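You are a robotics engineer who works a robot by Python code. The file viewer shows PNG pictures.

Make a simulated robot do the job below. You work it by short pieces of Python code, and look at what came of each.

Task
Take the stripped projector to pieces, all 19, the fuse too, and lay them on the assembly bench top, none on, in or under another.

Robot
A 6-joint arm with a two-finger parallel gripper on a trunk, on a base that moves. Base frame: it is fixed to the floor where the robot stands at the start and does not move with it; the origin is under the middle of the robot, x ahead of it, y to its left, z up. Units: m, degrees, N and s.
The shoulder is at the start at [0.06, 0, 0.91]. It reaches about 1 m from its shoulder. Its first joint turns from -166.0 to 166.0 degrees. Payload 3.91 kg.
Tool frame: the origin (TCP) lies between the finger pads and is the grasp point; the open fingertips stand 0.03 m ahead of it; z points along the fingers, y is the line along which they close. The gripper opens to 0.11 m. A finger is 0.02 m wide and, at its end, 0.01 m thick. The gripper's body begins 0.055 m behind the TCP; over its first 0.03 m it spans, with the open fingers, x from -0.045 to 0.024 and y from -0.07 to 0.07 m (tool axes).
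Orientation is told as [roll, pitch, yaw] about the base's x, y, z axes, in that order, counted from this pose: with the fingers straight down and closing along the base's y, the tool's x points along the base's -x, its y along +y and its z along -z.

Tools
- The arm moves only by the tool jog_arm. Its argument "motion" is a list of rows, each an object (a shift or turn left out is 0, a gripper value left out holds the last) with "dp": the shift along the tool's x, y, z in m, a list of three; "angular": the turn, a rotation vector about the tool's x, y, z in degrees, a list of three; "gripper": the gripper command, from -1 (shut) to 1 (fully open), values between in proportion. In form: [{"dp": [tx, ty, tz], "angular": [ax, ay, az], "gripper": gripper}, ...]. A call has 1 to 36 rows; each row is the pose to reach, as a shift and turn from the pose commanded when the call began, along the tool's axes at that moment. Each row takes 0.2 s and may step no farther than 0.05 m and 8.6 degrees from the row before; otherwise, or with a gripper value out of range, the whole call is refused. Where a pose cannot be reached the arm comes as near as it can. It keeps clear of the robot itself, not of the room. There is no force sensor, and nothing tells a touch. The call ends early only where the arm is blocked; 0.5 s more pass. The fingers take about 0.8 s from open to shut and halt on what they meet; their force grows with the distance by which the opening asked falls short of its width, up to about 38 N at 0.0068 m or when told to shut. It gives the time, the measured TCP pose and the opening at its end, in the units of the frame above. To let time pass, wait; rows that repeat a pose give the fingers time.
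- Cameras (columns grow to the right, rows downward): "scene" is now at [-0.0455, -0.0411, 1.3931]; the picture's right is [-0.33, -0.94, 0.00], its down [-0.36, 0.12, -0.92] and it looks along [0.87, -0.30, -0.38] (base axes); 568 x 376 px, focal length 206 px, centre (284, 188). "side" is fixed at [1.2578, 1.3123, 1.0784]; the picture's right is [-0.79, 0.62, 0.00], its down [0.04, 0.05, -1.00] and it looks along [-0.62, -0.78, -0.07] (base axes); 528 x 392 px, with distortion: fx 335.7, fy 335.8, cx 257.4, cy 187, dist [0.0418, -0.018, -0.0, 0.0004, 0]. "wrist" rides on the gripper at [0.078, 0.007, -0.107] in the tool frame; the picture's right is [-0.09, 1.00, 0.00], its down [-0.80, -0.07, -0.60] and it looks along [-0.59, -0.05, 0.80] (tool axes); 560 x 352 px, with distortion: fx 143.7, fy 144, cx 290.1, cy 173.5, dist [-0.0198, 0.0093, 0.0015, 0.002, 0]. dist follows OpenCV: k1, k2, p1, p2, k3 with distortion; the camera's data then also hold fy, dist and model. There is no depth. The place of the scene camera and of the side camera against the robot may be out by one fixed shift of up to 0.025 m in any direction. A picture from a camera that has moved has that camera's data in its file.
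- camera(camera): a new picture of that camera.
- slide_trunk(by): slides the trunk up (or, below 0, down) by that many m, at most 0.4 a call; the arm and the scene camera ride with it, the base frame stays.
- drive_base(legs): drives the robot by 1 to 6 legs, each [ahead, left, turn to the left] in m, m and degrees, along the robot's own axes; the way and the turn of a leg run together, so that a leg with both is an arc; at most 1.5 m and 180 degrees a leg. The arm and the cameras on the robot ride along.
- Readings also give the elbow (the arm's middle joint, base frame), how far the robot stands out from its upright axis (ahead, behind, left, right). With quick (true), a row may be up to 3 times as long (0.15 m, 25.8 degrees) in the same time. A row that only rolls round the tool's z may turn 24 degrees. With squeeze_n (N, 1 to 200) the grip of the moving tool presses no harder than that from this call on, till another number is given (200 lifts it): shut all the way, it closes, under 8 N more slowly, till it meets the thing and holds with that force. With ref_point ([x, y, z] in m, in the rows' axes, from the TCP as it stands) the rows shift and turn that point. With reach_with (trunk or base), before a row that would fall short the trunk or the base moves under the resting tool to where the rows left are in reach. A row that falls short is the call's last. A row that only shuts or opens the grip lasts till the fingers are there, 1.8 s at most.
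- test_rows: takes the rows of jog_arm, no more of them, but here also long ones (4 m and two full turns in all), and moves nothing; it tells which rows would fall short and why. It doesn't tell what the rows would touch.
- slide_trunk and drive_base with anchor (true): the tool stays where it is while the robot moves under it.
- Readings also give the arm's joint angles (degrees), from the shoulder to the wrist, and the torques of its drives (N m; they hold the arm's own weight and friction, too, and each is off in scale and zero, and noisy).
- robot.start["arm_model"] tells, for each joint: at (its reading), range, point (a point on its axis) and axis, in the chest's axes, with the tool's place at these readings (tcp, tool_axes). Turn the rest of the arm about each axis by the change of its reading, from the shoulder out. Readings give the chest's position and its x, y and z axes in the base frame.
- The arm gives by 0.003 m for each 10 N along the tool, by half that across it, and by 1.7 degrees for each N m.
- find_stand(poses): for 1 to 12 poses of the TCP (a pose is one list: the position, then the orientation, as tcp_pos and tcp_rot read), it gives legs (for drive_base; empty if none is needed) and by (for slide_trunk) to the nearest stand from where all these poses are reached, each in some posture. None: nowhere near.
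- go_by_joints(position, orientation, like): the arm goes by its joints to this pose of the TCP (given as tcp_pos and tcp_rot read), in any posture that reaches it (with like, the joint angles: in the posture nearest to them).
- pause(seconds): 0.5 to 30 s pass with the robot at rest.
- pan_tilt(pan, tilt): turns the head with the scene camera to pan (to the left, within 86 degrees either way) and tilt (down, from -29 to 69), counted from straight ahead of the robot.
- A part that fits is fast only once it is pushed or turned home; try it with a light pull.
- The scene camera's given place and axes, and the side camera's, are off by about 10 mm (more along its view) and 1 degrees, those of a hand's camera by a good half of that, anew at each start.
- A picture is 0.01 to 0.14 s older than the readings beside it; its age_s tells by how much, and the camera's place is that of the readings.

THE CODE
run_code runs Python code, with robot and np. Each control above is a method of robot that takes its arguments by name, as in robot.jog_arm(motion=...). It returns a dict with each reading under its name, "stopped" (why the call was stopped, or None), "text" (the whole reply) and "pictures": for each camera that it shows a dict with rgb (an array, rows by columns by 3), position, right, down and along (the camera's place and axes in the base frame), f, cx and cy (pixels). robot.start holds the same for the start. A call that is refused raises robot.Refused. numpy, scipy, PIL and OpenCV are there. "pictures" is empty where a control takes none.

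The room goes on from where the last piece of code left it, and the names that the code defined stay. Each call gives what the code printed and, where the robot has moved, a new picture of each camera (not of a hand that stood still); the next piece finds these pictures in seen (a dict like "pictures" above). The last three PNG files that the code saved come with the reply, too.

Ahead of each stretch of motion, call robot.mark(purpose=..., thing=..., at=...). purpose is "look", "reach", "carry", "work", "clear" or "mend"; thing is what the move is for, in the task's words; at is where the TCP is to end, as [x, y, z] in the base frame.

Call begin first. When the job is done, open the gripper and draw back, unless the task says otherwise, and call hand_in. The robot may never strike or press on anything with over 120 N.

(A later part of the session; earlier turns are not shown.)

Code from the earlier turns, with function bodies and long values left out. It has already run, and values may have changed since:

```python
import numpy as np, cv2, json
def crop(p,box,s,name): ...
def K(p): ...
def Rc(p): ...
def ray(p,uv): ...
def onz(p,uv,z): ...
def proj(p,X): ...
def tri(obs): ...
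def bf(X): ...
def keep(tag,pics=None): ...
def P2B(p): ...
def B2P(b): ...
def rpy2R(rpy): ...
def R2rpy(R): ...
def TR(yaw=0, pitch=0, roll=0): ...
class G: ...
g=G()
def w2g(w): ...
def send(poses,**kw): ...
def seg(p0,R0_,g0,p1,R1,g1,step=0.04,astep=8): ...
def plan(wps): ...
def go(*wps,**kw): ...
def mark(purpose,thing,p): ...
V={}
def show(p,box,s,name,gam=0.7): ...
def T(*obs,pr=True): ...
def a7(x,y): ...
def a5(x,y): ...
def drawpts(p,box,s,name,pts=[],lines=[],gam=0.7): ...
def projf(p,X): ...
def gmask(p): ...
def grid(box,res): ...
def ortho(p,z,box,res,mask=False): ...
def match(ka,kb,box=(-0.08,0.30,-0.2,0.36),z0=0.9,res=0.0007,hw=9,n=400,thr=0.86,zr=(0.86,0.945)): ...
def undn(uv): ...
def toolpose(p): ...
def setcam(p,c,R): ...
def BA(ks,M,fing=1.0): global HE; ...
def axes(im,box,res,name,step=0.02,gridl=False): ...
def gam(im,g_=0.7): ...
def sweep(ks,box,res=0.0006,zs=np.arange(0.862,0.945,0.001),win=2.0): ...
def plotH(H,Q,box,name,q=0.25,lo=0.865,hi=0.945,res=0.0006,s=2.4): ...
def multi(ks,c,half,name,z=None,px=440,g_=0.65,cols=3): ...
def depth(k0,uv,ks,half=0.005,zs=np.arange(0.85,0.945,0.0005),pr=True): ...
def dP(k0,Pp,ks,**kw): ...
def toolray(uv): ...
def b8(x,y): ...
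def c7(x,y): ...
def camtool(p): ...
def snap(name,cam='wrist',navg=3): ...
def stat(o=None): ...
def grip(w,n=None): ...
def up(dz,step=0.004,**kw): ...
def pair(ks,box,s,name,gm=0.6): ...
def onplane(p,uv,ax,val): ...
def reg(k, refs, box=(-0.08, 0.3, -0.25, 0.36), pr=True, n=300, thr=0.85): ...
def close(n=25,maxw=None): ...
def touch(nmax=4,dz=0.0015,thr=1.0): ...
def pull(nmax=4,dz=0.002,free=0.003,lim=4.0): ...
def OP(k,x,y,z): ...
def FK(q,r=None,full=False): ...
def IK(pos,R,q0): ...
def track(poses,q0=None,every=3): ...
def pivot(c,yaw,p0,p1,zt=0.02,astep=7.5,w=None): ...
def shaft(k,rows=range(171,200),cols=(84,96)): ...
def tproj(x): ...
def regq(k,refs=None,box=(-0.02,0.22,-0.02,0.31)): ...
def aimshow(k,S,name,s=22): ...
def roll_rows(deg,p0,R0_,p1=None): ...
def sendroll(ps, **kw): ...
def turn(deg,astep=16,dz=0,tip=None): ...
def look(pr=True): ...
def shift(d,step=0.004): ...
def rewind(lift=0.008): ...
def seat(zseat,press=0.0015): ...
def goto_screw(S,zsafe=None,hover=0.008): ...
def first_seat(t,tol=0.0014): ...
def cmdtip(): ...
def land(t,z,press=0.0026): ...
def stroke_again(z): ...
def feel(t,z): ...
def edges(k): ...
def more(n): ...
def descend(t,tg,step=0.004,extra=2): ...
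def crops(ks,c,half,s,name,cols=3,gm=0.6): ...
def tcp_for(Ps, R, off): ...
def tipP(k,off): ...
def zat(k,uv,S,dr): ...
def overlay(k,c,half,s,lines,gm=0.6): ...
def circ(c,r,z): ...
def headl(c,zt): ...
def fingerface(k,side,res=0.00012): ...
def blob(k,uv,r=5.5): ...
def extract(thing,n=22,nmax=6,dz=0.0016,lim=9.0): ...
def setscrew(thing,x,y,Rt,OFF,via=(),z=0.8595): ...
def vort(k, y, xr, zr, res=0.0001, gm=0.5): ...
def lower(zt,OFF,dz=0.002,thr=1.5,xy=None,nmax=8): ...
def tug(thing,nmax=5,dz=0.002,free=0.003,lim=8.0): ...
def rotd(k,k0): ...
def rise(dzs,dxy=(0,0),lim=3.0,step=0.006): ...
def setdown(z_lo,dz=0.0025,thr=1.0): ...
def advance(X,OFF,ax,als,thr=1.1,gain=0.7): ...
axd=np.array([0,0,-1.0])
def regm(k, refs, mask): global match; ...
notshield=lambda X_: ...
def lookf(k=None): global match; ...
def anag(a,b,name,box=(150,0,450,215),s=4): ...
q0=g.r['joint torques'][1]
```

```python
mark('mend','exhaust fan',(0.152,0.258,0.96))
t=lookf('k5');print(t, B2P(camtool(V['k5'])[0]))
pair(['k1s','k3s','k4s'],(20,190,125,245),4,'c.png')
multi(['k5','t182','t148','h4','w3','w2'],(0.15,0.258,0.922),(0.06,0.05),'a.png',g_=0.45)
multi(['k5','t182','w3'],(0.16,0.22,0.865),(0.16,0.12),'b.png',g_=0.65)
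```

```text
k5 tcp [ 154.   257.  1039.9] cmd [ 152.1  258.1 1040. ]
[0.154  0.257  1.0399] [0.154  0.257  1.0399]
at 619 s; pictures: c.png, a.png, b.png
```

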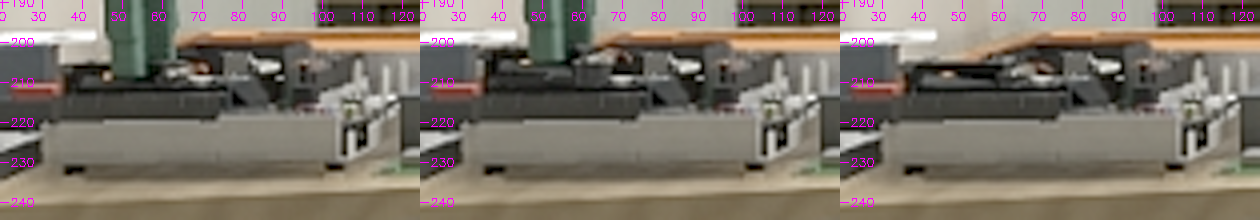

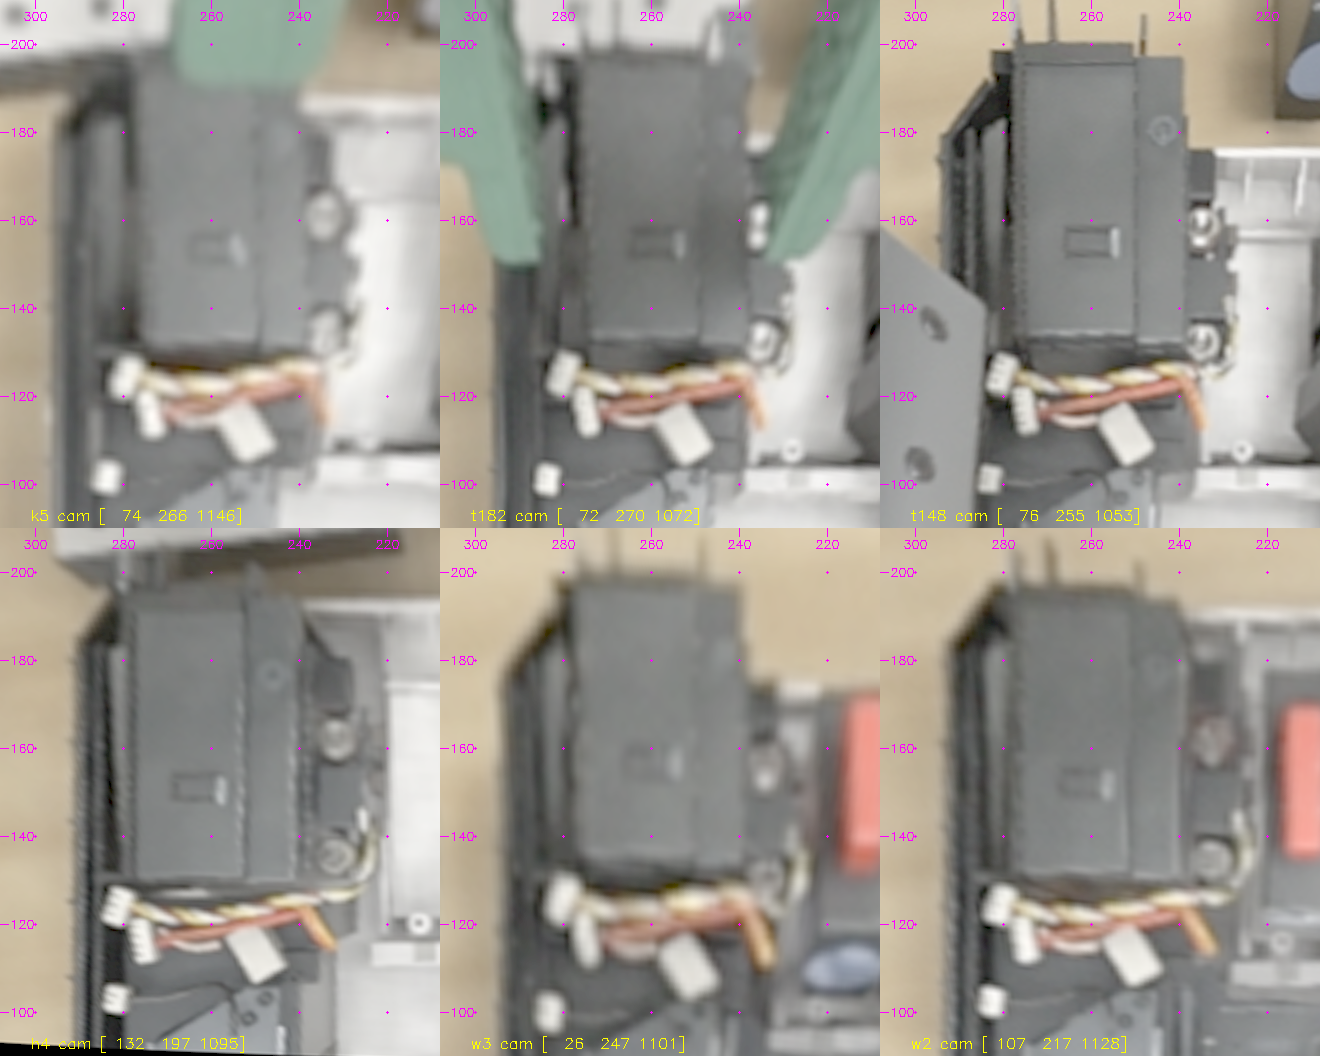

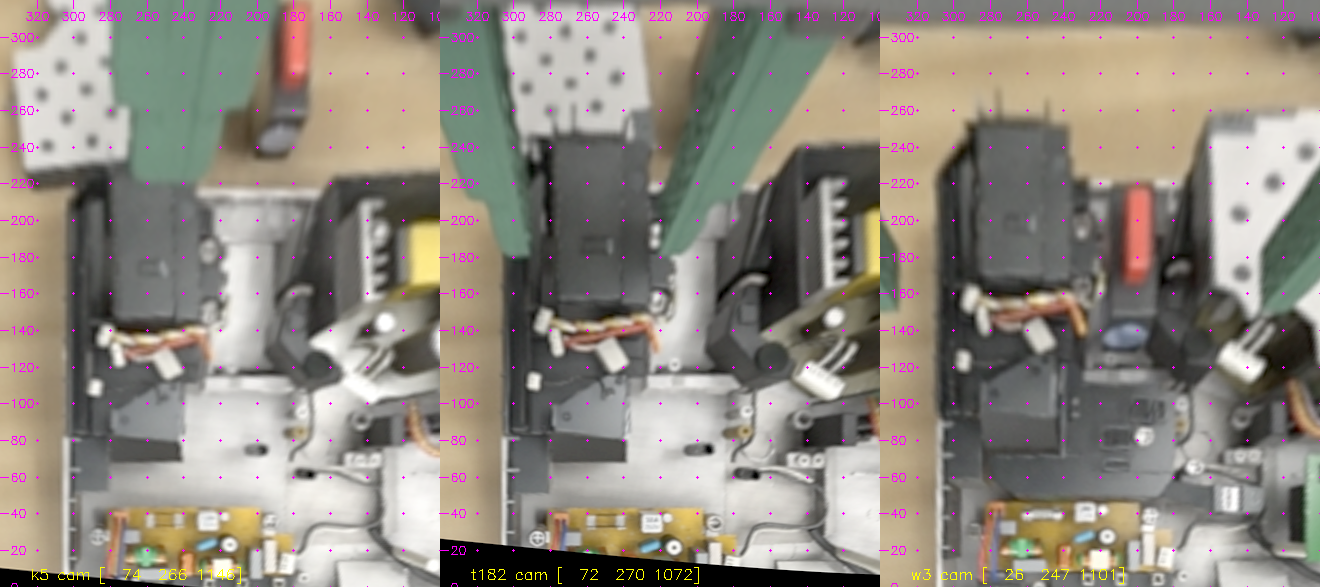

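```python
OFF=(0,0,0.030);X=np.array([0.156,0.2575,0.9200])
mark('mend','exhaust fan',X+[0,0,0.030])
go({'p':(0.156,0.2578,0.985),'w':0.043,'step':0.02},{'p':(0.156,0.2578,0.9665),'step':0.01});lookf()
ok=advance(X,OFF,axd,[-0.009,-0.003,0.0]);print(ok)
show(V[g.k],(230,90,350,210),8,'a.png')
```

```text
t 620.4 P [153.8 256.  964.5] err [-2.2 -1.8 -2. ] rot [-0.4, 0.1, -33.8] w 0.0433 tq [-0.45, -26.8, -0.3, -7.2, -0.8, -0.08, -0.28] j [-34.1, 52.0, 0.0, 56.5, -0.1, 71.7, 42.7] cz 1.0299
   t188 tcp [155.8 257.3 965.6] cmd [156.  257.8 966.5]
t 621.1 P [153.6 255.3 959.7] err [-2.7 -2.7 -0.2] rot [-0.4, 0.1, -33.8] w 0.0433 tq [-0.77, -26.52, 0.0, -7.37, -0.82, -0.1, -0.18] j [-34.1, 52.4, 0.0, 56.8, -0.1, 71.1, 42.6] cz 1.0299
   t189 tcp [155.9 256.7 960.1] cmd [156.2 258.1 959.9]
   lat [-0.2 -1.   0. ] along -10.1
t 621.9 P [153.1 257.4 954.1] err [-3.3 -1.4  1.2] rot [-0.3, 0.1, -33.8] w 0.0433 tq [-0.49, -26.36, -0.2, -7.73, -0.8, -0.02, -0.28] j [-34.2, 52.9, 0.0, 57.1, -0.1, 70.2, 42.7] cz 1.0299
   t190 tcp [155.6 257.8 953.4] cmd [156.4 258.8 952.9]
   lat [-0.5  0.1  0. ] along -3.4
t 622.3 P [153.8 258.2 950.4] err [-2.9 -0.5  0.9] rot [-0.3, 0.0, -33.8] w 0.043 tq [-0.68, -25.59, 0.29, -6.68, -0.53, -0.07, -0.28] j [-34.3, 53.1, 0.0, 57.1, -0.1, 69.8, 42.8] cz 1.03
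   t191 tcp [155.6 258.8 950.2] cmd [156.7 258.7 949.5]
   lat [-0.4  1.1  0. ] along -0.2
True
at 622 s; pictures: scene, wrist, side, a.png
```

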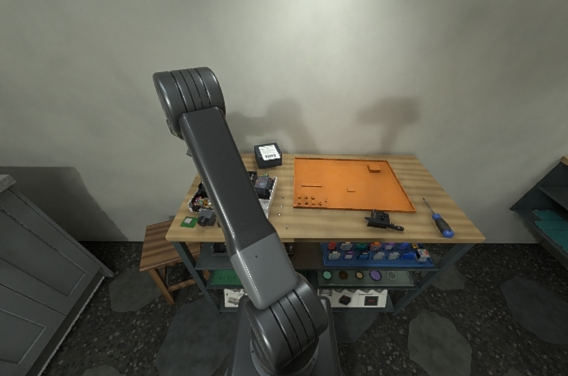

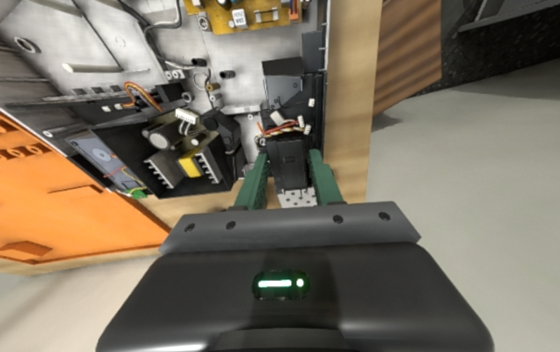

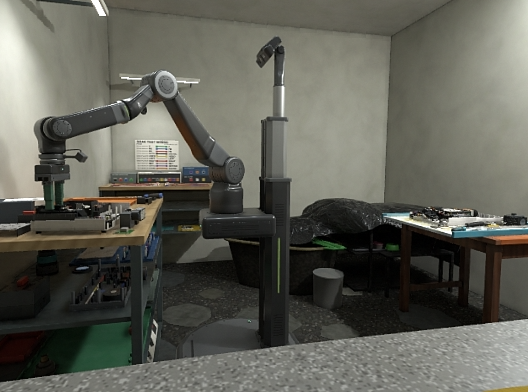

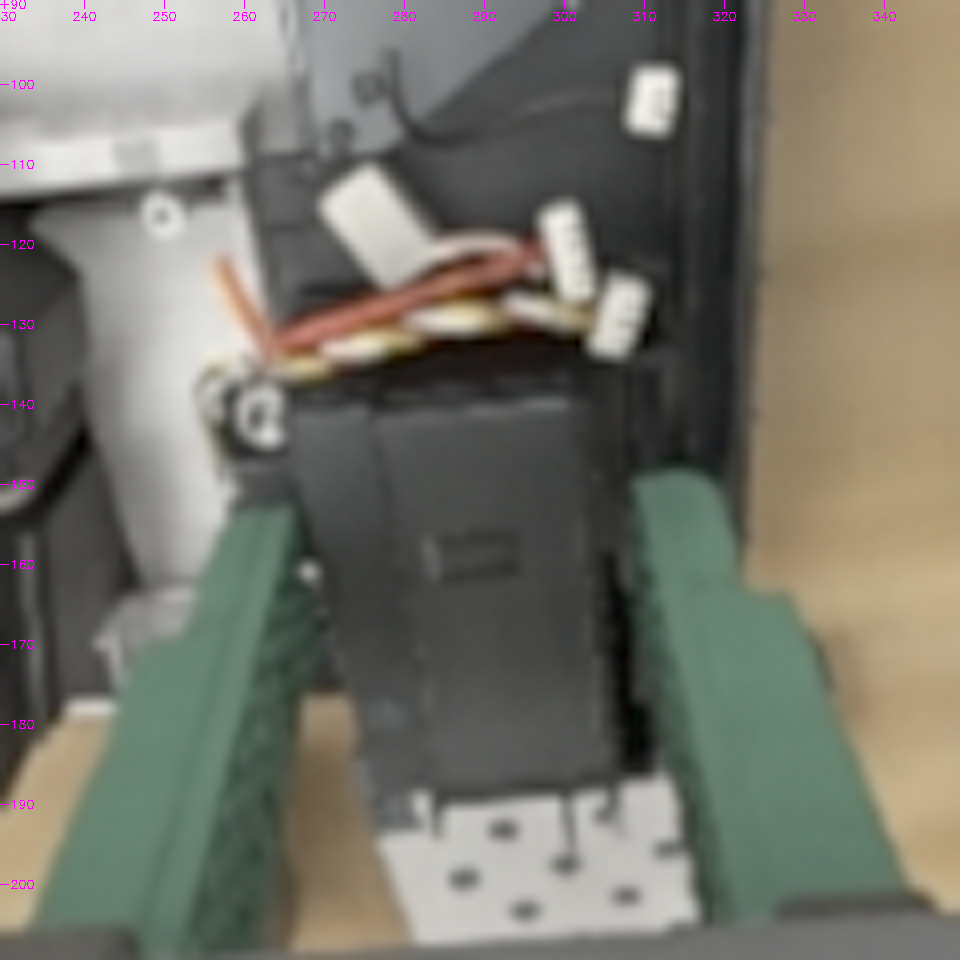

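```python
shift([0,-0.0006,0.0005]);close(200);lookf('m0');snap('m0s','side',4)
q0=g.r['joint torques'][1];w0=g.r['grip_width']
for i in range(1,7):
    up(0.004 if i<3 else 0.003);lookf('m%d'%i);snap('m%ds'%i,'side',4)
    if q0-g.r['joint torques'][1]>3.2 or abs(g.r['grip_width']-w0)>0.0008: print('snag');break
last='m%d'%i
anag('m0',last,'a.png',box=(220,60,350,205),s=7)
pair(['m0s',last+'s'],(20,180,125,245),6,'b.png')
```

```text
t 622.6 P [153.8 258.2 950.3] err [-2.9  0.1  0.3] rot [-0.3, 0.0, -33.8] w 0.043 tq [-1.15, -25.34, -0.19, -6.85, -0.47, 0.0, -0.28] j [-34.3, 53.1, 0.0, 57.1, 0.0, 69.8, 42.8] cz 1.0299
t 623.6 P [153.7 257.6 950.1] err [-3.  -0.5  0.1] rot [0.0, 0.3, -33.7] w 0.0362 tq [-0.49, -25.82, -0.06, -6.9, -0.65, -0.09, -0.18] j [-34.1, 53.1, 0.0, 57.2, 0.2, 69.7, 42.6] cz 1.0299
   m0 tcp [155.7 257.6 950. ] cmd [156.7 258.1 950. ]
t 624.0 P [155.1 256.8 949.6] err [-1.6 -1.3 -4.4] rot [0.1, 0.2, -33.7] w 0.0362 tq [-0.98, -30.66, -0.11, -9.29, -1.0, -0.1, -0.25] j [-34.1, 52.9, 0.0, 57.5, 0.2, 69.5, 42.6] cz 1.0297
   m1 tcp [155.8 257.3 950.3] cmd [156.7 258.1 954. ]
snag
at 624 s; pictures: scene, wrist, side, a.png, b.png
```

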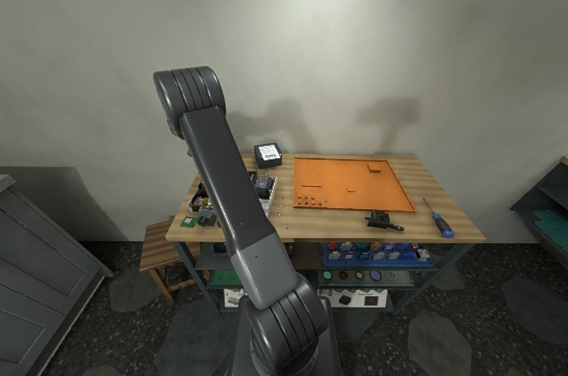

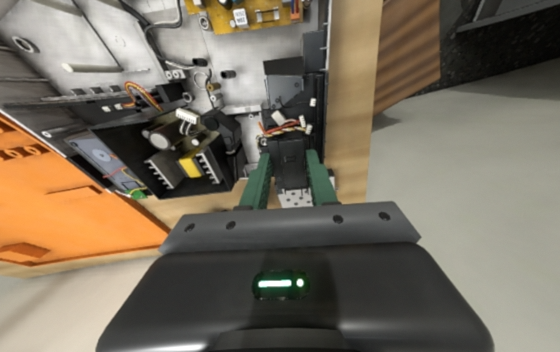

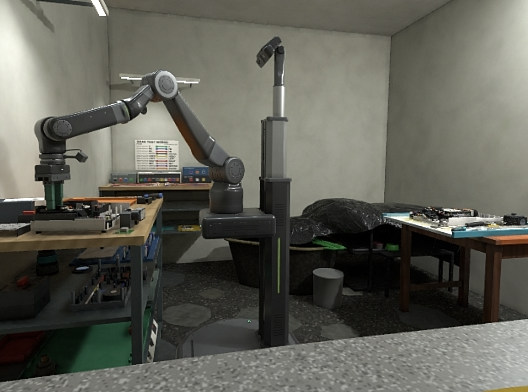

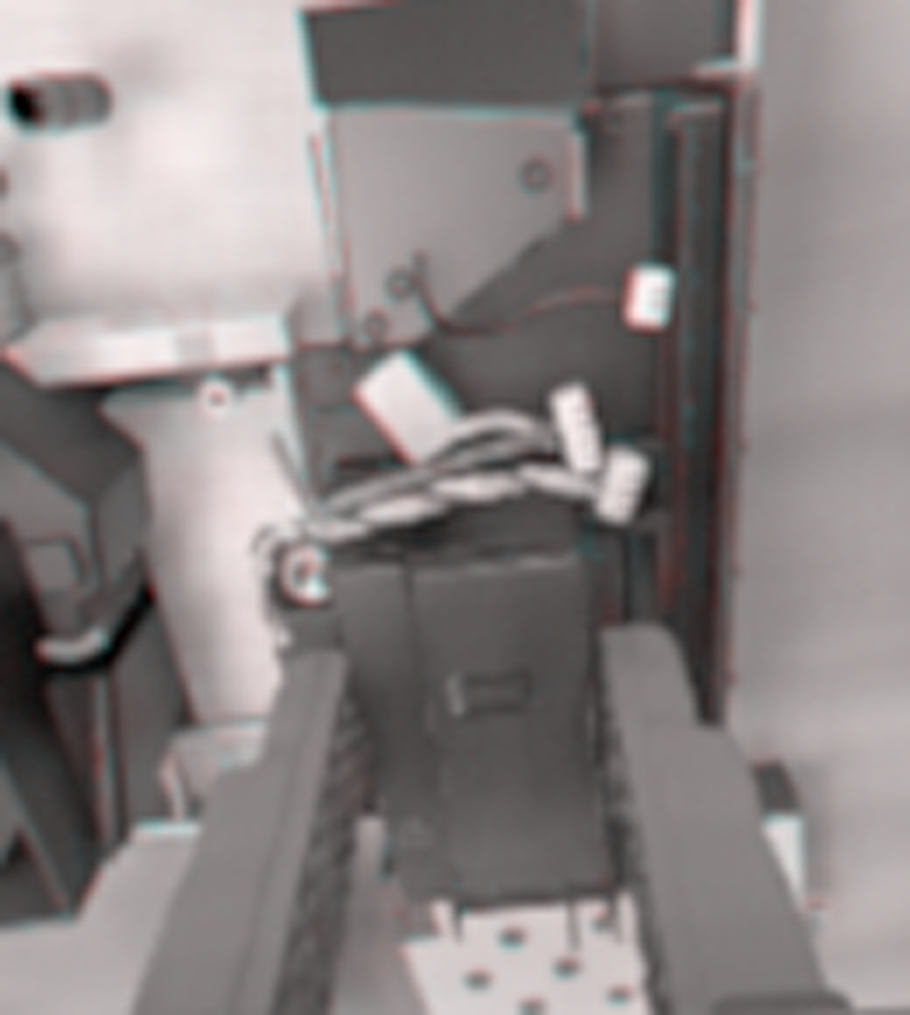

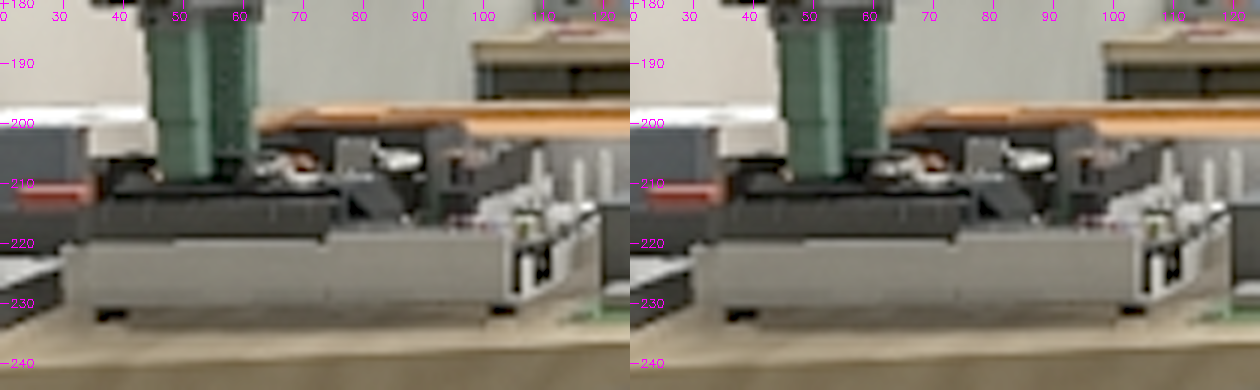

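```python
up(0.0013);lookf('m2');snap('m2s','side',4)
anag('m0','m2','a.png',box=(220,60,350,205),s=7)
pair(['k1s','k4s','m0s','m2s'],(20,190,125,245),3,'b.png')
anag('k1s','m2s','c.png',box=(0,180,140,250),s=9)
```

```text
t 624.4 P [154.7 257.3 952.5] err [-2.  -0.8 -2.8] rot [0.3, 0.3, -33.7] w 0.0362 tq [-0.88, -30.37, -0.02, -9.03, -1.23, 0.03, -0.21] j [-34.0, 52.7, 0.0, 57.3, 0.5, 69.9, 42.4] cz 1.0299
   m2 tcp [155.6 257.5 952.4] cmd [156.7 258.1 955.3]
at 624 s; pictures: scene, wrist, side, a.png, b.png, c.png
```

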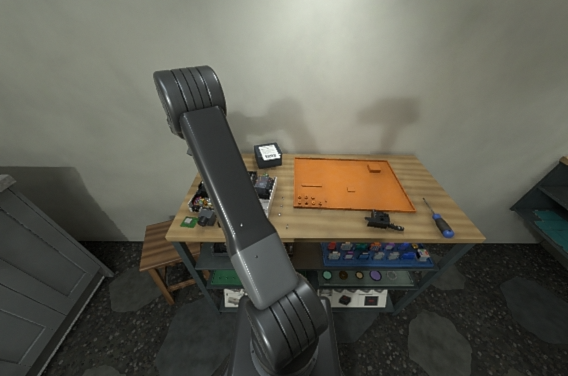

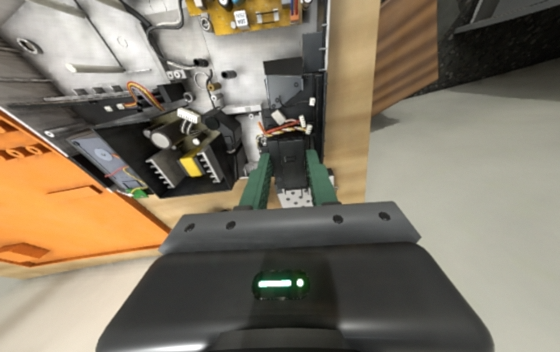

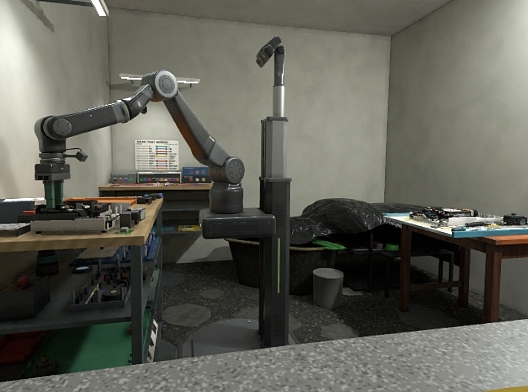

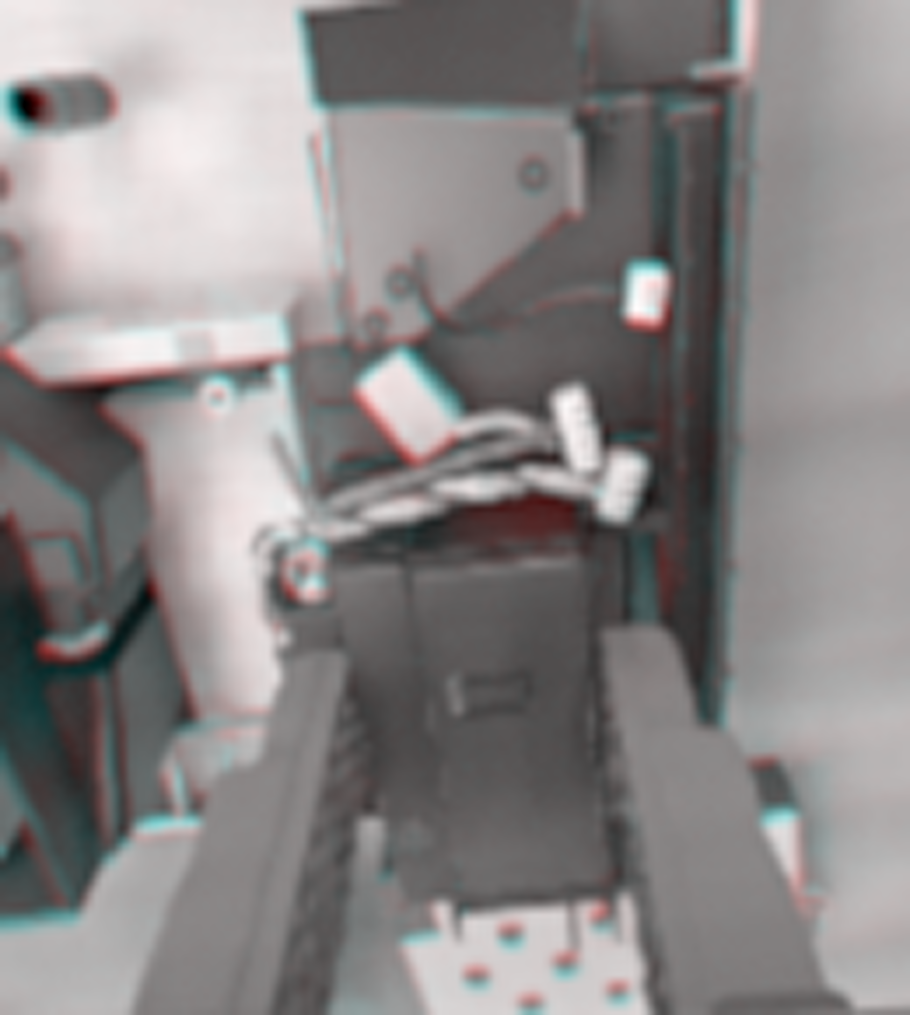

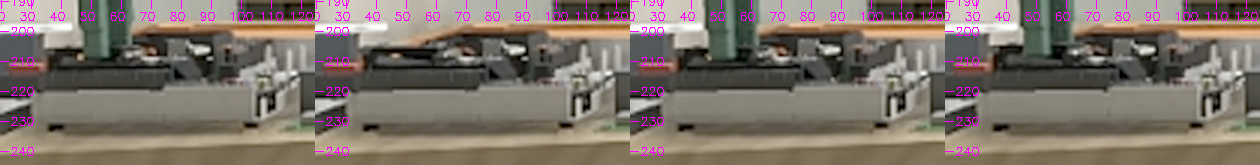

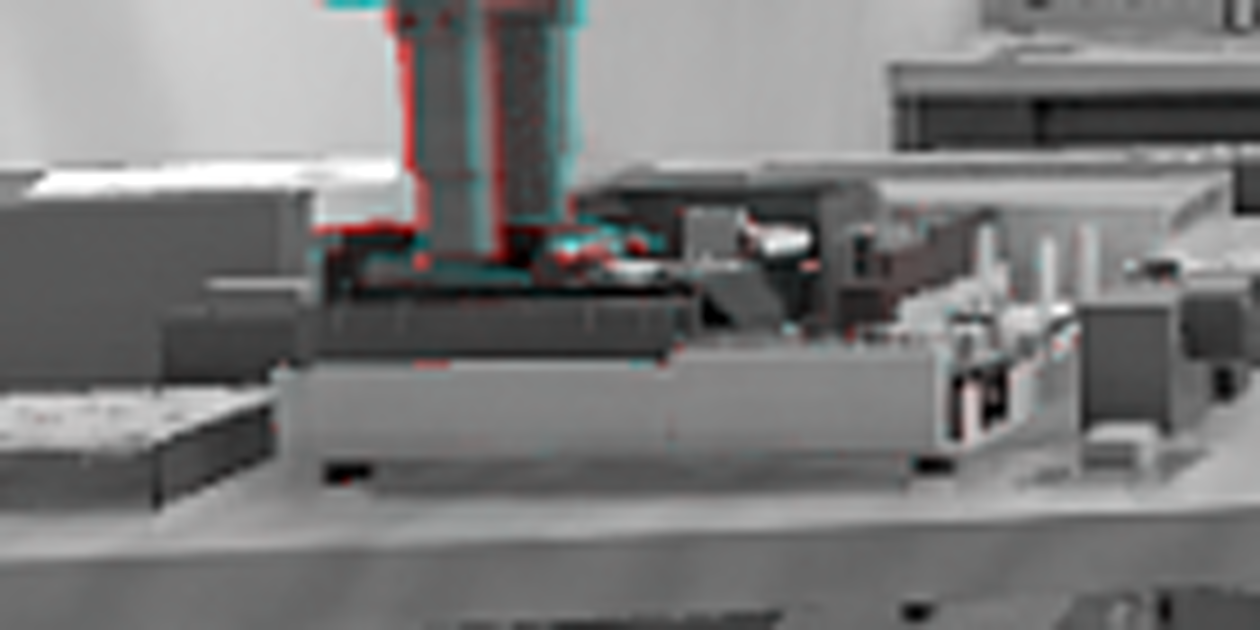

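```python
for i in range(3,6):
    up(0.0015);t=lookf('m%d'%i);snap('m%ds'%i,'side',4)
    if g.r['joint torques'][1]>-28.2 or g.r['joint torques'][1]<-33 or g.r['tcp_pos'][2]-t[2]>0.002: break
last='m%d'%i
anag('m2',last,'a.png',box=(220,60,350,205),s=7)
anag('k1s',last+'s','c.png',box=(0,180,140,250),s=9)
```

```text
t 624.7 P [154.7 257.3 952.5] err [-2.  -0.8 -4.3] rot [0.3, 0.3, -33.7] w 0.0362 tq [-0.68, -31.78, -0.05, -9.62, -1.2, -0.07, -0.31] j [-34.0, 52.7, 0.0, 57.4, 0.4, 69.8, 42.4] cz 1.0298
   m3 tcp [155.6 257.5 952.4] cmd [156.7 258.1 956.8]
t 625.2 P [154.6 256.6 957.6] err [-2.1 -1.5 -0.7] rot [0.2, 0.2, -33.6] w 0.0362 tq [-1.01, -28.05, -0.11, -7.82, -0.76, 0.1, -0.22] j [-34.0, 52.6, 0.0, 56.8, 0.3, 70.6, 42.5] cz 1.03
   m4 tcp [156.5 257.5 956.7] cmd [156.7 258.1 958.3]
at 625 s; pictures: scene, wrist, side, a.png, c.png
```

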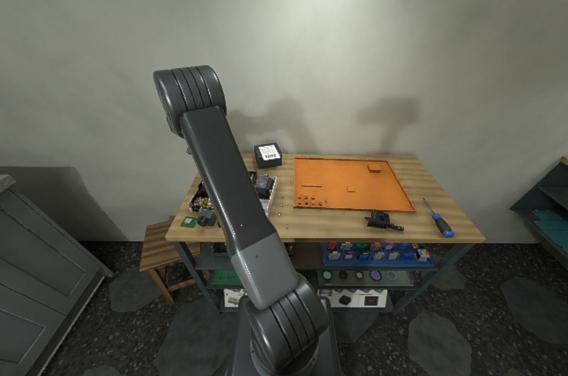

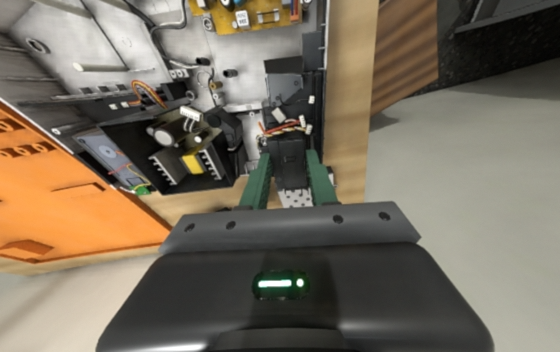

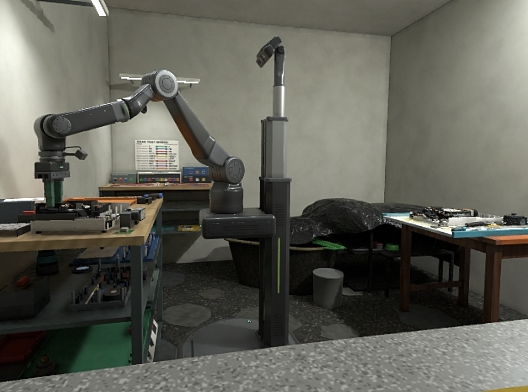

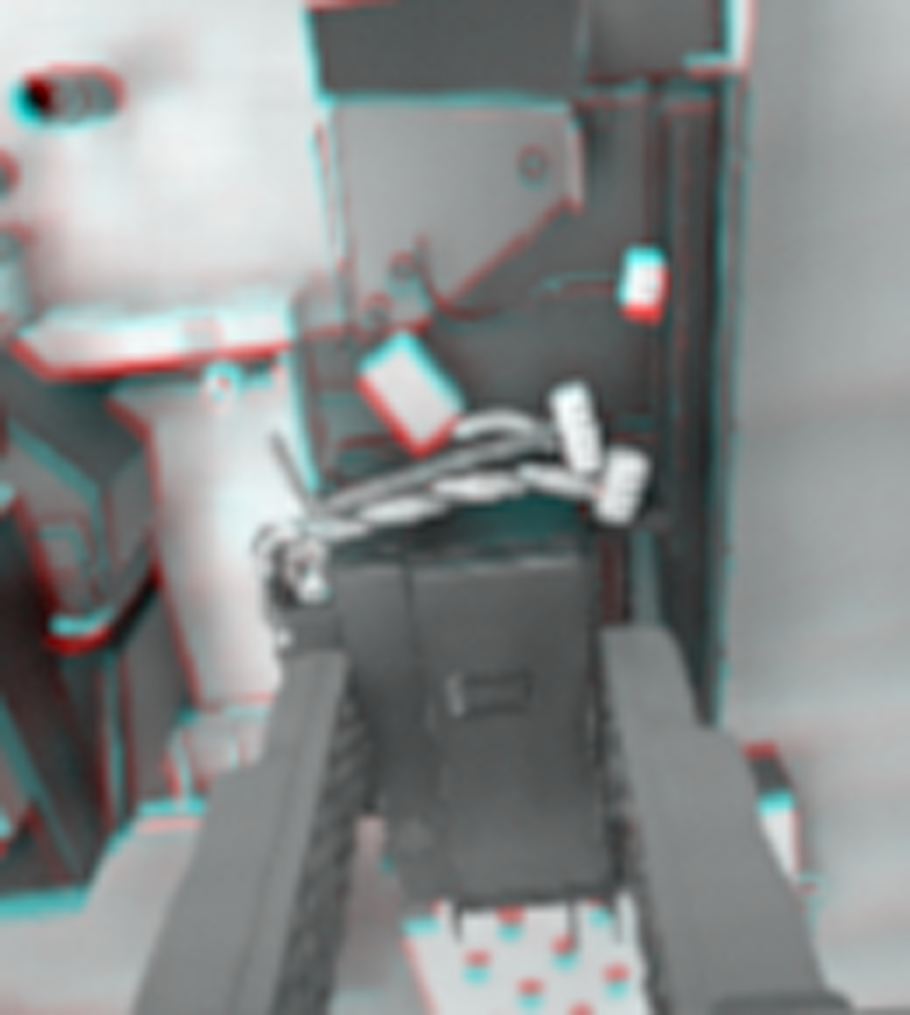

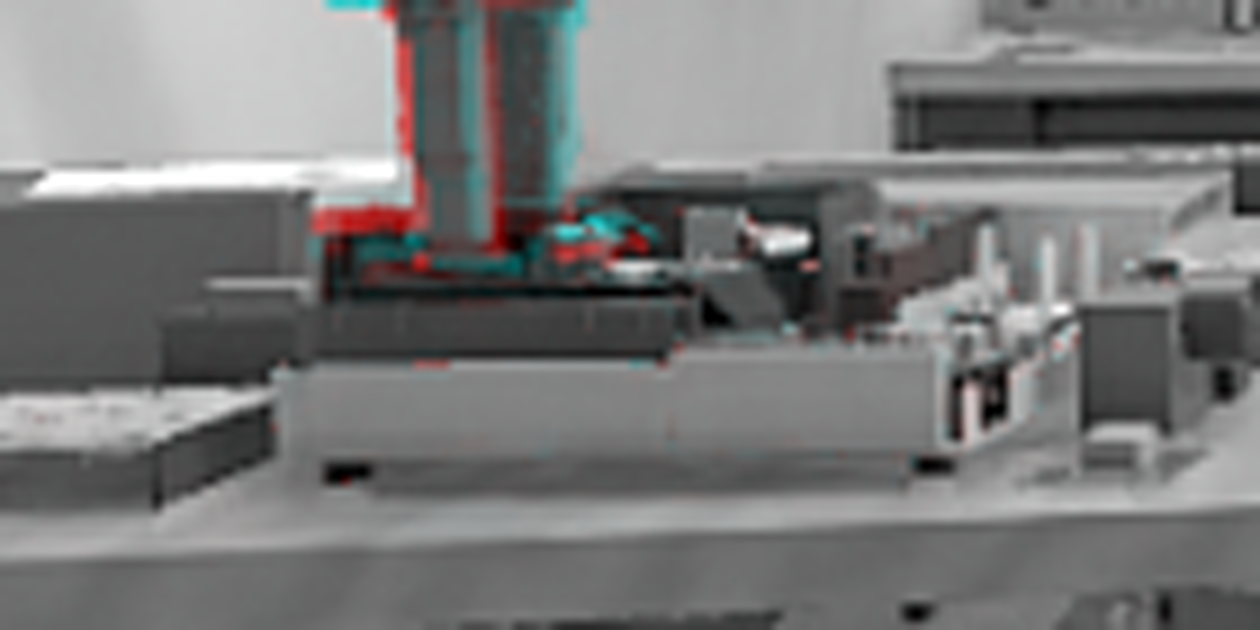

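```python
def steplift(tag,n,dz=0.003,xy=None,lim=-29.3,i0=0):
    w0=g.r['grip_width']
    t=B2P(camtool(V[g.k])[0])
    for i in range(i0,i0+n):
        d=np.zeros(3);d[2]=dz
        if xy is not None: d[:2]=np.clip(0.6*(np.array(xy)-t[:2]),-0.001,0.001)
        shift(d,step=0.004);t=lookf('%s%d'%(tag,i))
        if g.r['joint torques'][1]<lim or abs(g.r['grip_width']-w0)>0.0008: print('snag');break
    snap(g.k+'s','side',4)
steplift('n',8,xy=(0.1557,0.2576))
anag('m4',g.k,'a.png',box=(220,60,350,205),s=7)
anag('k1s',g.k+'s','c.png',box=(0,180,140,250),s=9)
```

```text
t 625.7 P [154.  257.1 960.3] err [-2.3 -1.1 -1. ] rot [0.2, 0.2, -33.6] w 0.0362 tq [-0.6, -26.85, 0.26, -7.73, -0.81, 0.06, -0.23] j [-34.1, 52.4, 0.0, 56.7, 0.3, 70.9, 42.5] cz 1.0299
   n0 tcp [156.2 257.5 960. ] cmd [156.2 258.2 961.3]
t 626.2 P [154.8 257.1 964.3] err [-1.2 -1.1  0. ] rot [0.3, 0.2, -33.6] w 0.0362 tq [-0.74, -26.72, -0.3, -8.17, -0.84, 0.03, -0.23] j [-34.1, 52.1, 0.0, 56.5, 0.3, 71.3, 42.5] cz 1.0299
   n1 tcp [156.2 257.4 964.1] cmd [156.  258.2 964.3]
t 626.8 P [155.2 256.2 967.3] err [-0.5 -2.2  0. ] rot [0.3, 0.2, -33.6] w 0.0362 tq [-0.56, -26.44, -0.06, -8.05, -0.82, 0.01, -0.27] j [-34.1, 52.0, 0.0, 56.4, 0.3, 71.6, 42.5] cz 1.0299
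   n2 tcp [156.3 257.4 966.7] cmd [155.7 258.3 967.3]
t 627.3 P [153.7 257.1 970. ] err [-1.6 -1.4 -0.3] rot [0.2, 0.2, -33.6] w 0.0362 tq [-0.79, -26.45, -0.13, -8.24, -0.82, 0.05, -0.28] j [-34.1, 51.7, 0.0, 56.4, 0.3, 71.9, 42.5] cz 1.0299
   n3 tcp [155.2 257.3 969.6] cmd [155.3 258.5 970.3]
t 627.7 P [153.8 256.7 972.3] err [-1.8 -2.  -1. ] rot [0.2, 0.2, -33.6] w 0.0362 tq [-0.6, -26.65, -0.12, -8.26, -0.85, 0.06, -0.27] j [-34.1, 51.5, 0.0, 56.2, 0.3, 72.2, 42.5] cz 1.0299
   n4 tcp [155.3 257.1 972.2] cmd [155.6 258.6 973.3]
t 628.3 P [153.9 258.8 974.3] err [-1.9 -0.1 -2. ] rot [0.1, 0.2, -33.6] w 0.0362 tq [-1.17, -27.37, -0.23, -7.64, -0.59, -0.2, -0.31] j [-34.2, 51.5, 0.0, 55.8, 0.2, 72.8, 42.7] cz 1.0299
   n5 tcp [155.9 258.3 975.8] cmd [155.8 258.9 976.3]
t 628.8 P [154.9 257.9 979.1] err [-0.8 -0.6 -0.2] rot [0.2, 0.3, -33.6] w 0.0362 tq [-0.61, -26.31, 0.02, -8.03, -0.63, -0.12, -0.33] j [-34.1, 51.4, 0.0, 55.4, 0.2, 73.2, 42.6] cz 1.0299
   n6 tcp [156.7 258.2 978.8] cmd [155.7 258.5 979.3]
t 629.4 P [154.  257.7 982.9] err [-1.1 -0.4  0.6] rot [0.2, 0.2, -33.6] w 0.0362 tq [-0.91, -26.82, 0.0, -7.95, -0.81, 0.05, -0.23] j [-34.2, 51.0, 0.0, 55.6, 0.3, 73.4, 42.6] cz 1.0299
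   n7 tcp [155.3 257.9 982.3] cmd [155.1 258.1 982.3]
at 629 s; pictures: scene, wrist, side, a.png, c.png
```

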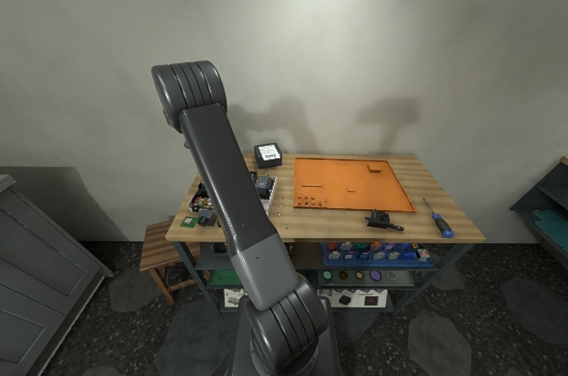

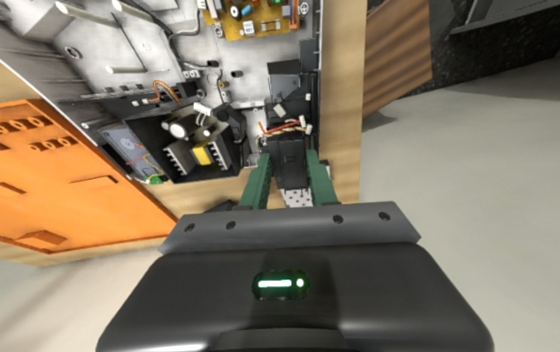

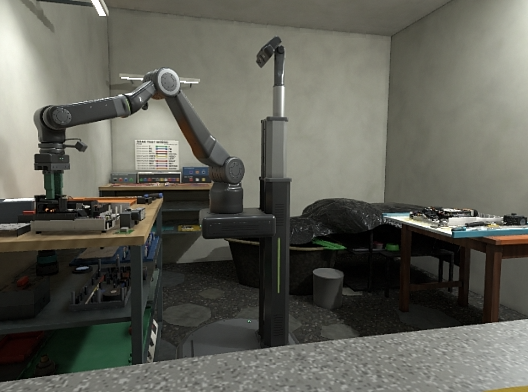

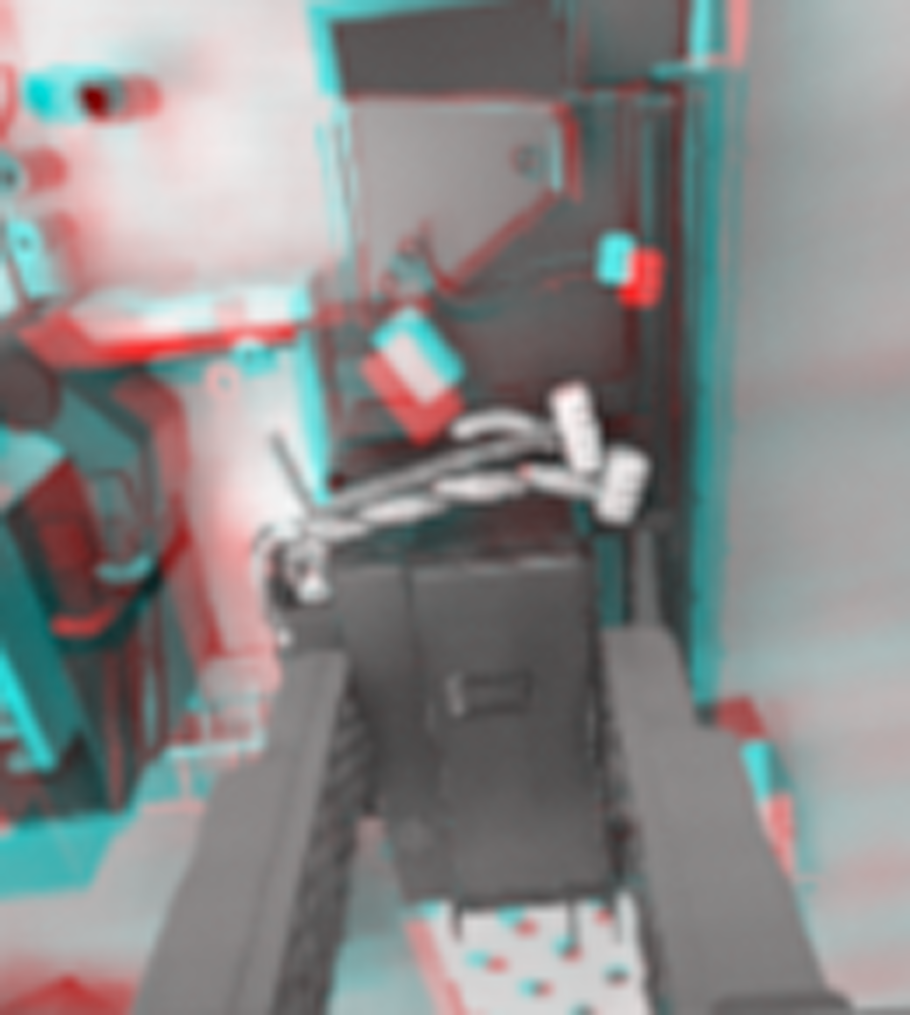

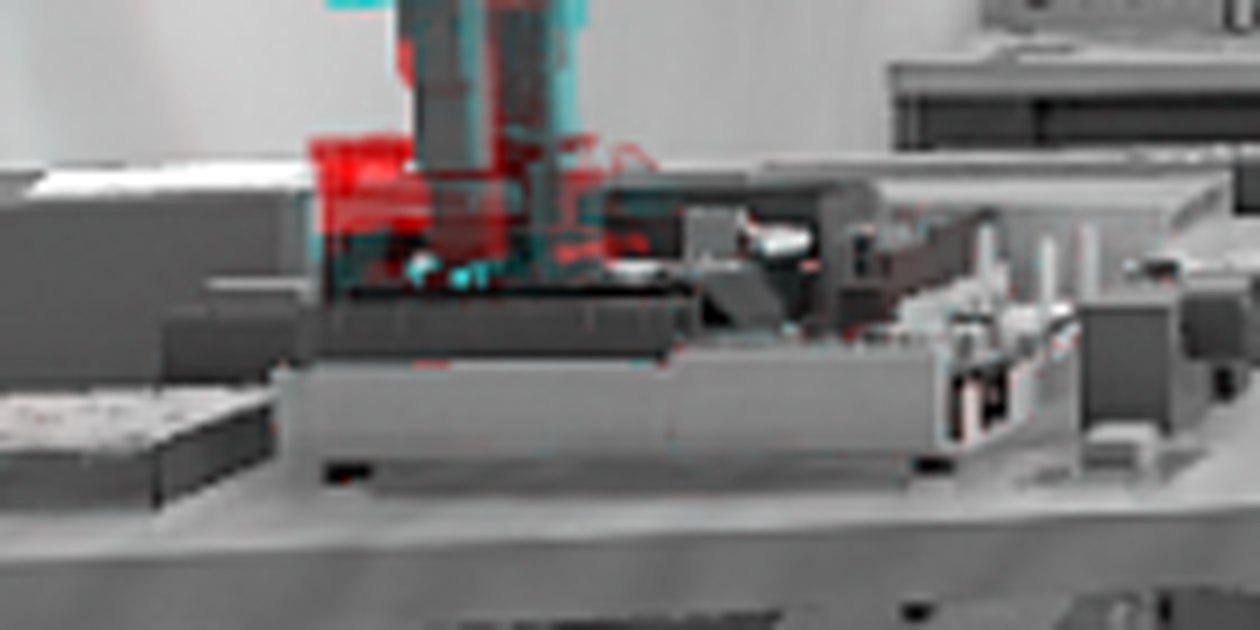

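```python
steplift('n',8,dz=0.0048,xy=(0.1557,0.2578),i0=8)
anag('n7',g.k,'a.png',box=(220,60,350,205),s=7)
show(V[g.k+'s'],(0,150,130,250),9,'b.png')
```

```text
t 630.3 P [154.  257.1 986.5] err [-1.4 -1.  -0.6] rot [0.2, 0.3, -33.6] w 0.0362 tq [-0.71, -26.88, -0.08, -7.81, -0.91, -0.11, -0.22] j [-34.1, 50.8, 0.0, 55.3, 0.3, 73.9, 42.5] cz 1.0299
   n8 tcp [156.  257.1 986.2] cmd [155.4 258.1 987.1]
t 630.9 P [154.  256.6 991.9] err [-1.1 -1.9  0. ] rot [0.2, 0.3, -33.6] w 0.0362 tq [-0.34, -26.62, 0.18, -8.09, -0.83, 0.03, -0.28] j [-34.1, 50.4, 0.0, 55.1, 0.3, 74.5, 42.5] cz 1.0299
   n9 tcp [155.7 257.  991.4] cmd [155.2 258.5 991.9]
t 631.6 P [152.8 257.6 994.9] err [-2.4 -1.4 -1.8] rot [0.2, 0.2, -33.6] w 0.0362 tq [-0.84, -26.86, -0.13, -8.07, -0.82, 0.07, -0.29] j [-34.2, 50.1, 0.0, 55.0, 0.3, 74.9, 42.7] cz 1.0299
   n10 tcp [154.2 257.9 995.3] cmd [155.2 259.  996.7]
t 632.3 P [ 153.7  257.7 1001.3] err [-2.4 -1.2 -0.2] rot [0.2, 0.2, -33.6] w 0.0362 tq [-0.93, -26.95, -0.08, -7.53, -0.79, -0.1, -0.27] j [-34.2, 50.0, 0.0, 54.3, 0.3, 75.7, 42.6] cz 1.0299
   n11 tcp [ 155.5  258.2 1000.9] cmd [ 156.1  258.9 1001.5]
t 633.2 P [ 153.5  258.1 1005.4] err [-2.7 -0.5 -0.9] rot [0.2, 0.3, -33.6] w 0.0362 tq [-1.06, -26.56, -0.07, -7.82, -0.88, -0.07, -0.23] j [-34.1, 49.8, 0.0, 53.9, 0.3, 76.3, 42.6] cz 1.0299
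   n12 tcp [ 156.1  257.9 1005.6] cmd [ 156.2  258.6 1006.3]
t 633.9 P [ 154.8  257.7 1010.9] err [-1.2 -0.8 -0.2] rot [0.3, 0.2, -33.6] w 0.0362 tq [-0.61, -26.11, 0.0, -8.2, -0.86, 0.06, -0.26] j [-34.0, 49.5, 0.0, 53.7, 0.3, 76.8, 42.5] cz 1.0299
   n13 tcp [ 156.3  257.  1010.1] cmd [ 156.   258.5 1011.1]
t 634.5 P [ 155.2  259.4 1015.2] err [-0.4  0.4 -0.7] rot [0.2, 0.2, -33.6] w 0.0362 tq [-0.93, -26.65, 0.11, -8.29, -0.88, -0.01, -0.22] j [-34.2, 49.4, 0.0, 53.0, 0.3, 77.6, 42.7] cz 1.0299
   n14 tcp [ 156.3  259.3 1015.2] cmd [ 155.6  259.  1015.9]
t 635.4 P [ 154.4  258.8 1019.9] err [-0.9  0.7 -0.8] rot [0.2, 0.3, -33.6] w 0.0362 tq [-0.94, -26.95, -0.09, -8.36, -0.88, 0.05, -0.22] j [-34.1, 49.1, 0.0, 52.8, 0.3, 78.1, 42.6] cz 1.0299
   n15 tcp [ 156.3  257.9 1019.8] cmd [ 155.3  258.1 1020.7]
at 635 s; pictures: scene, wrist, side, a.png, b.png
```

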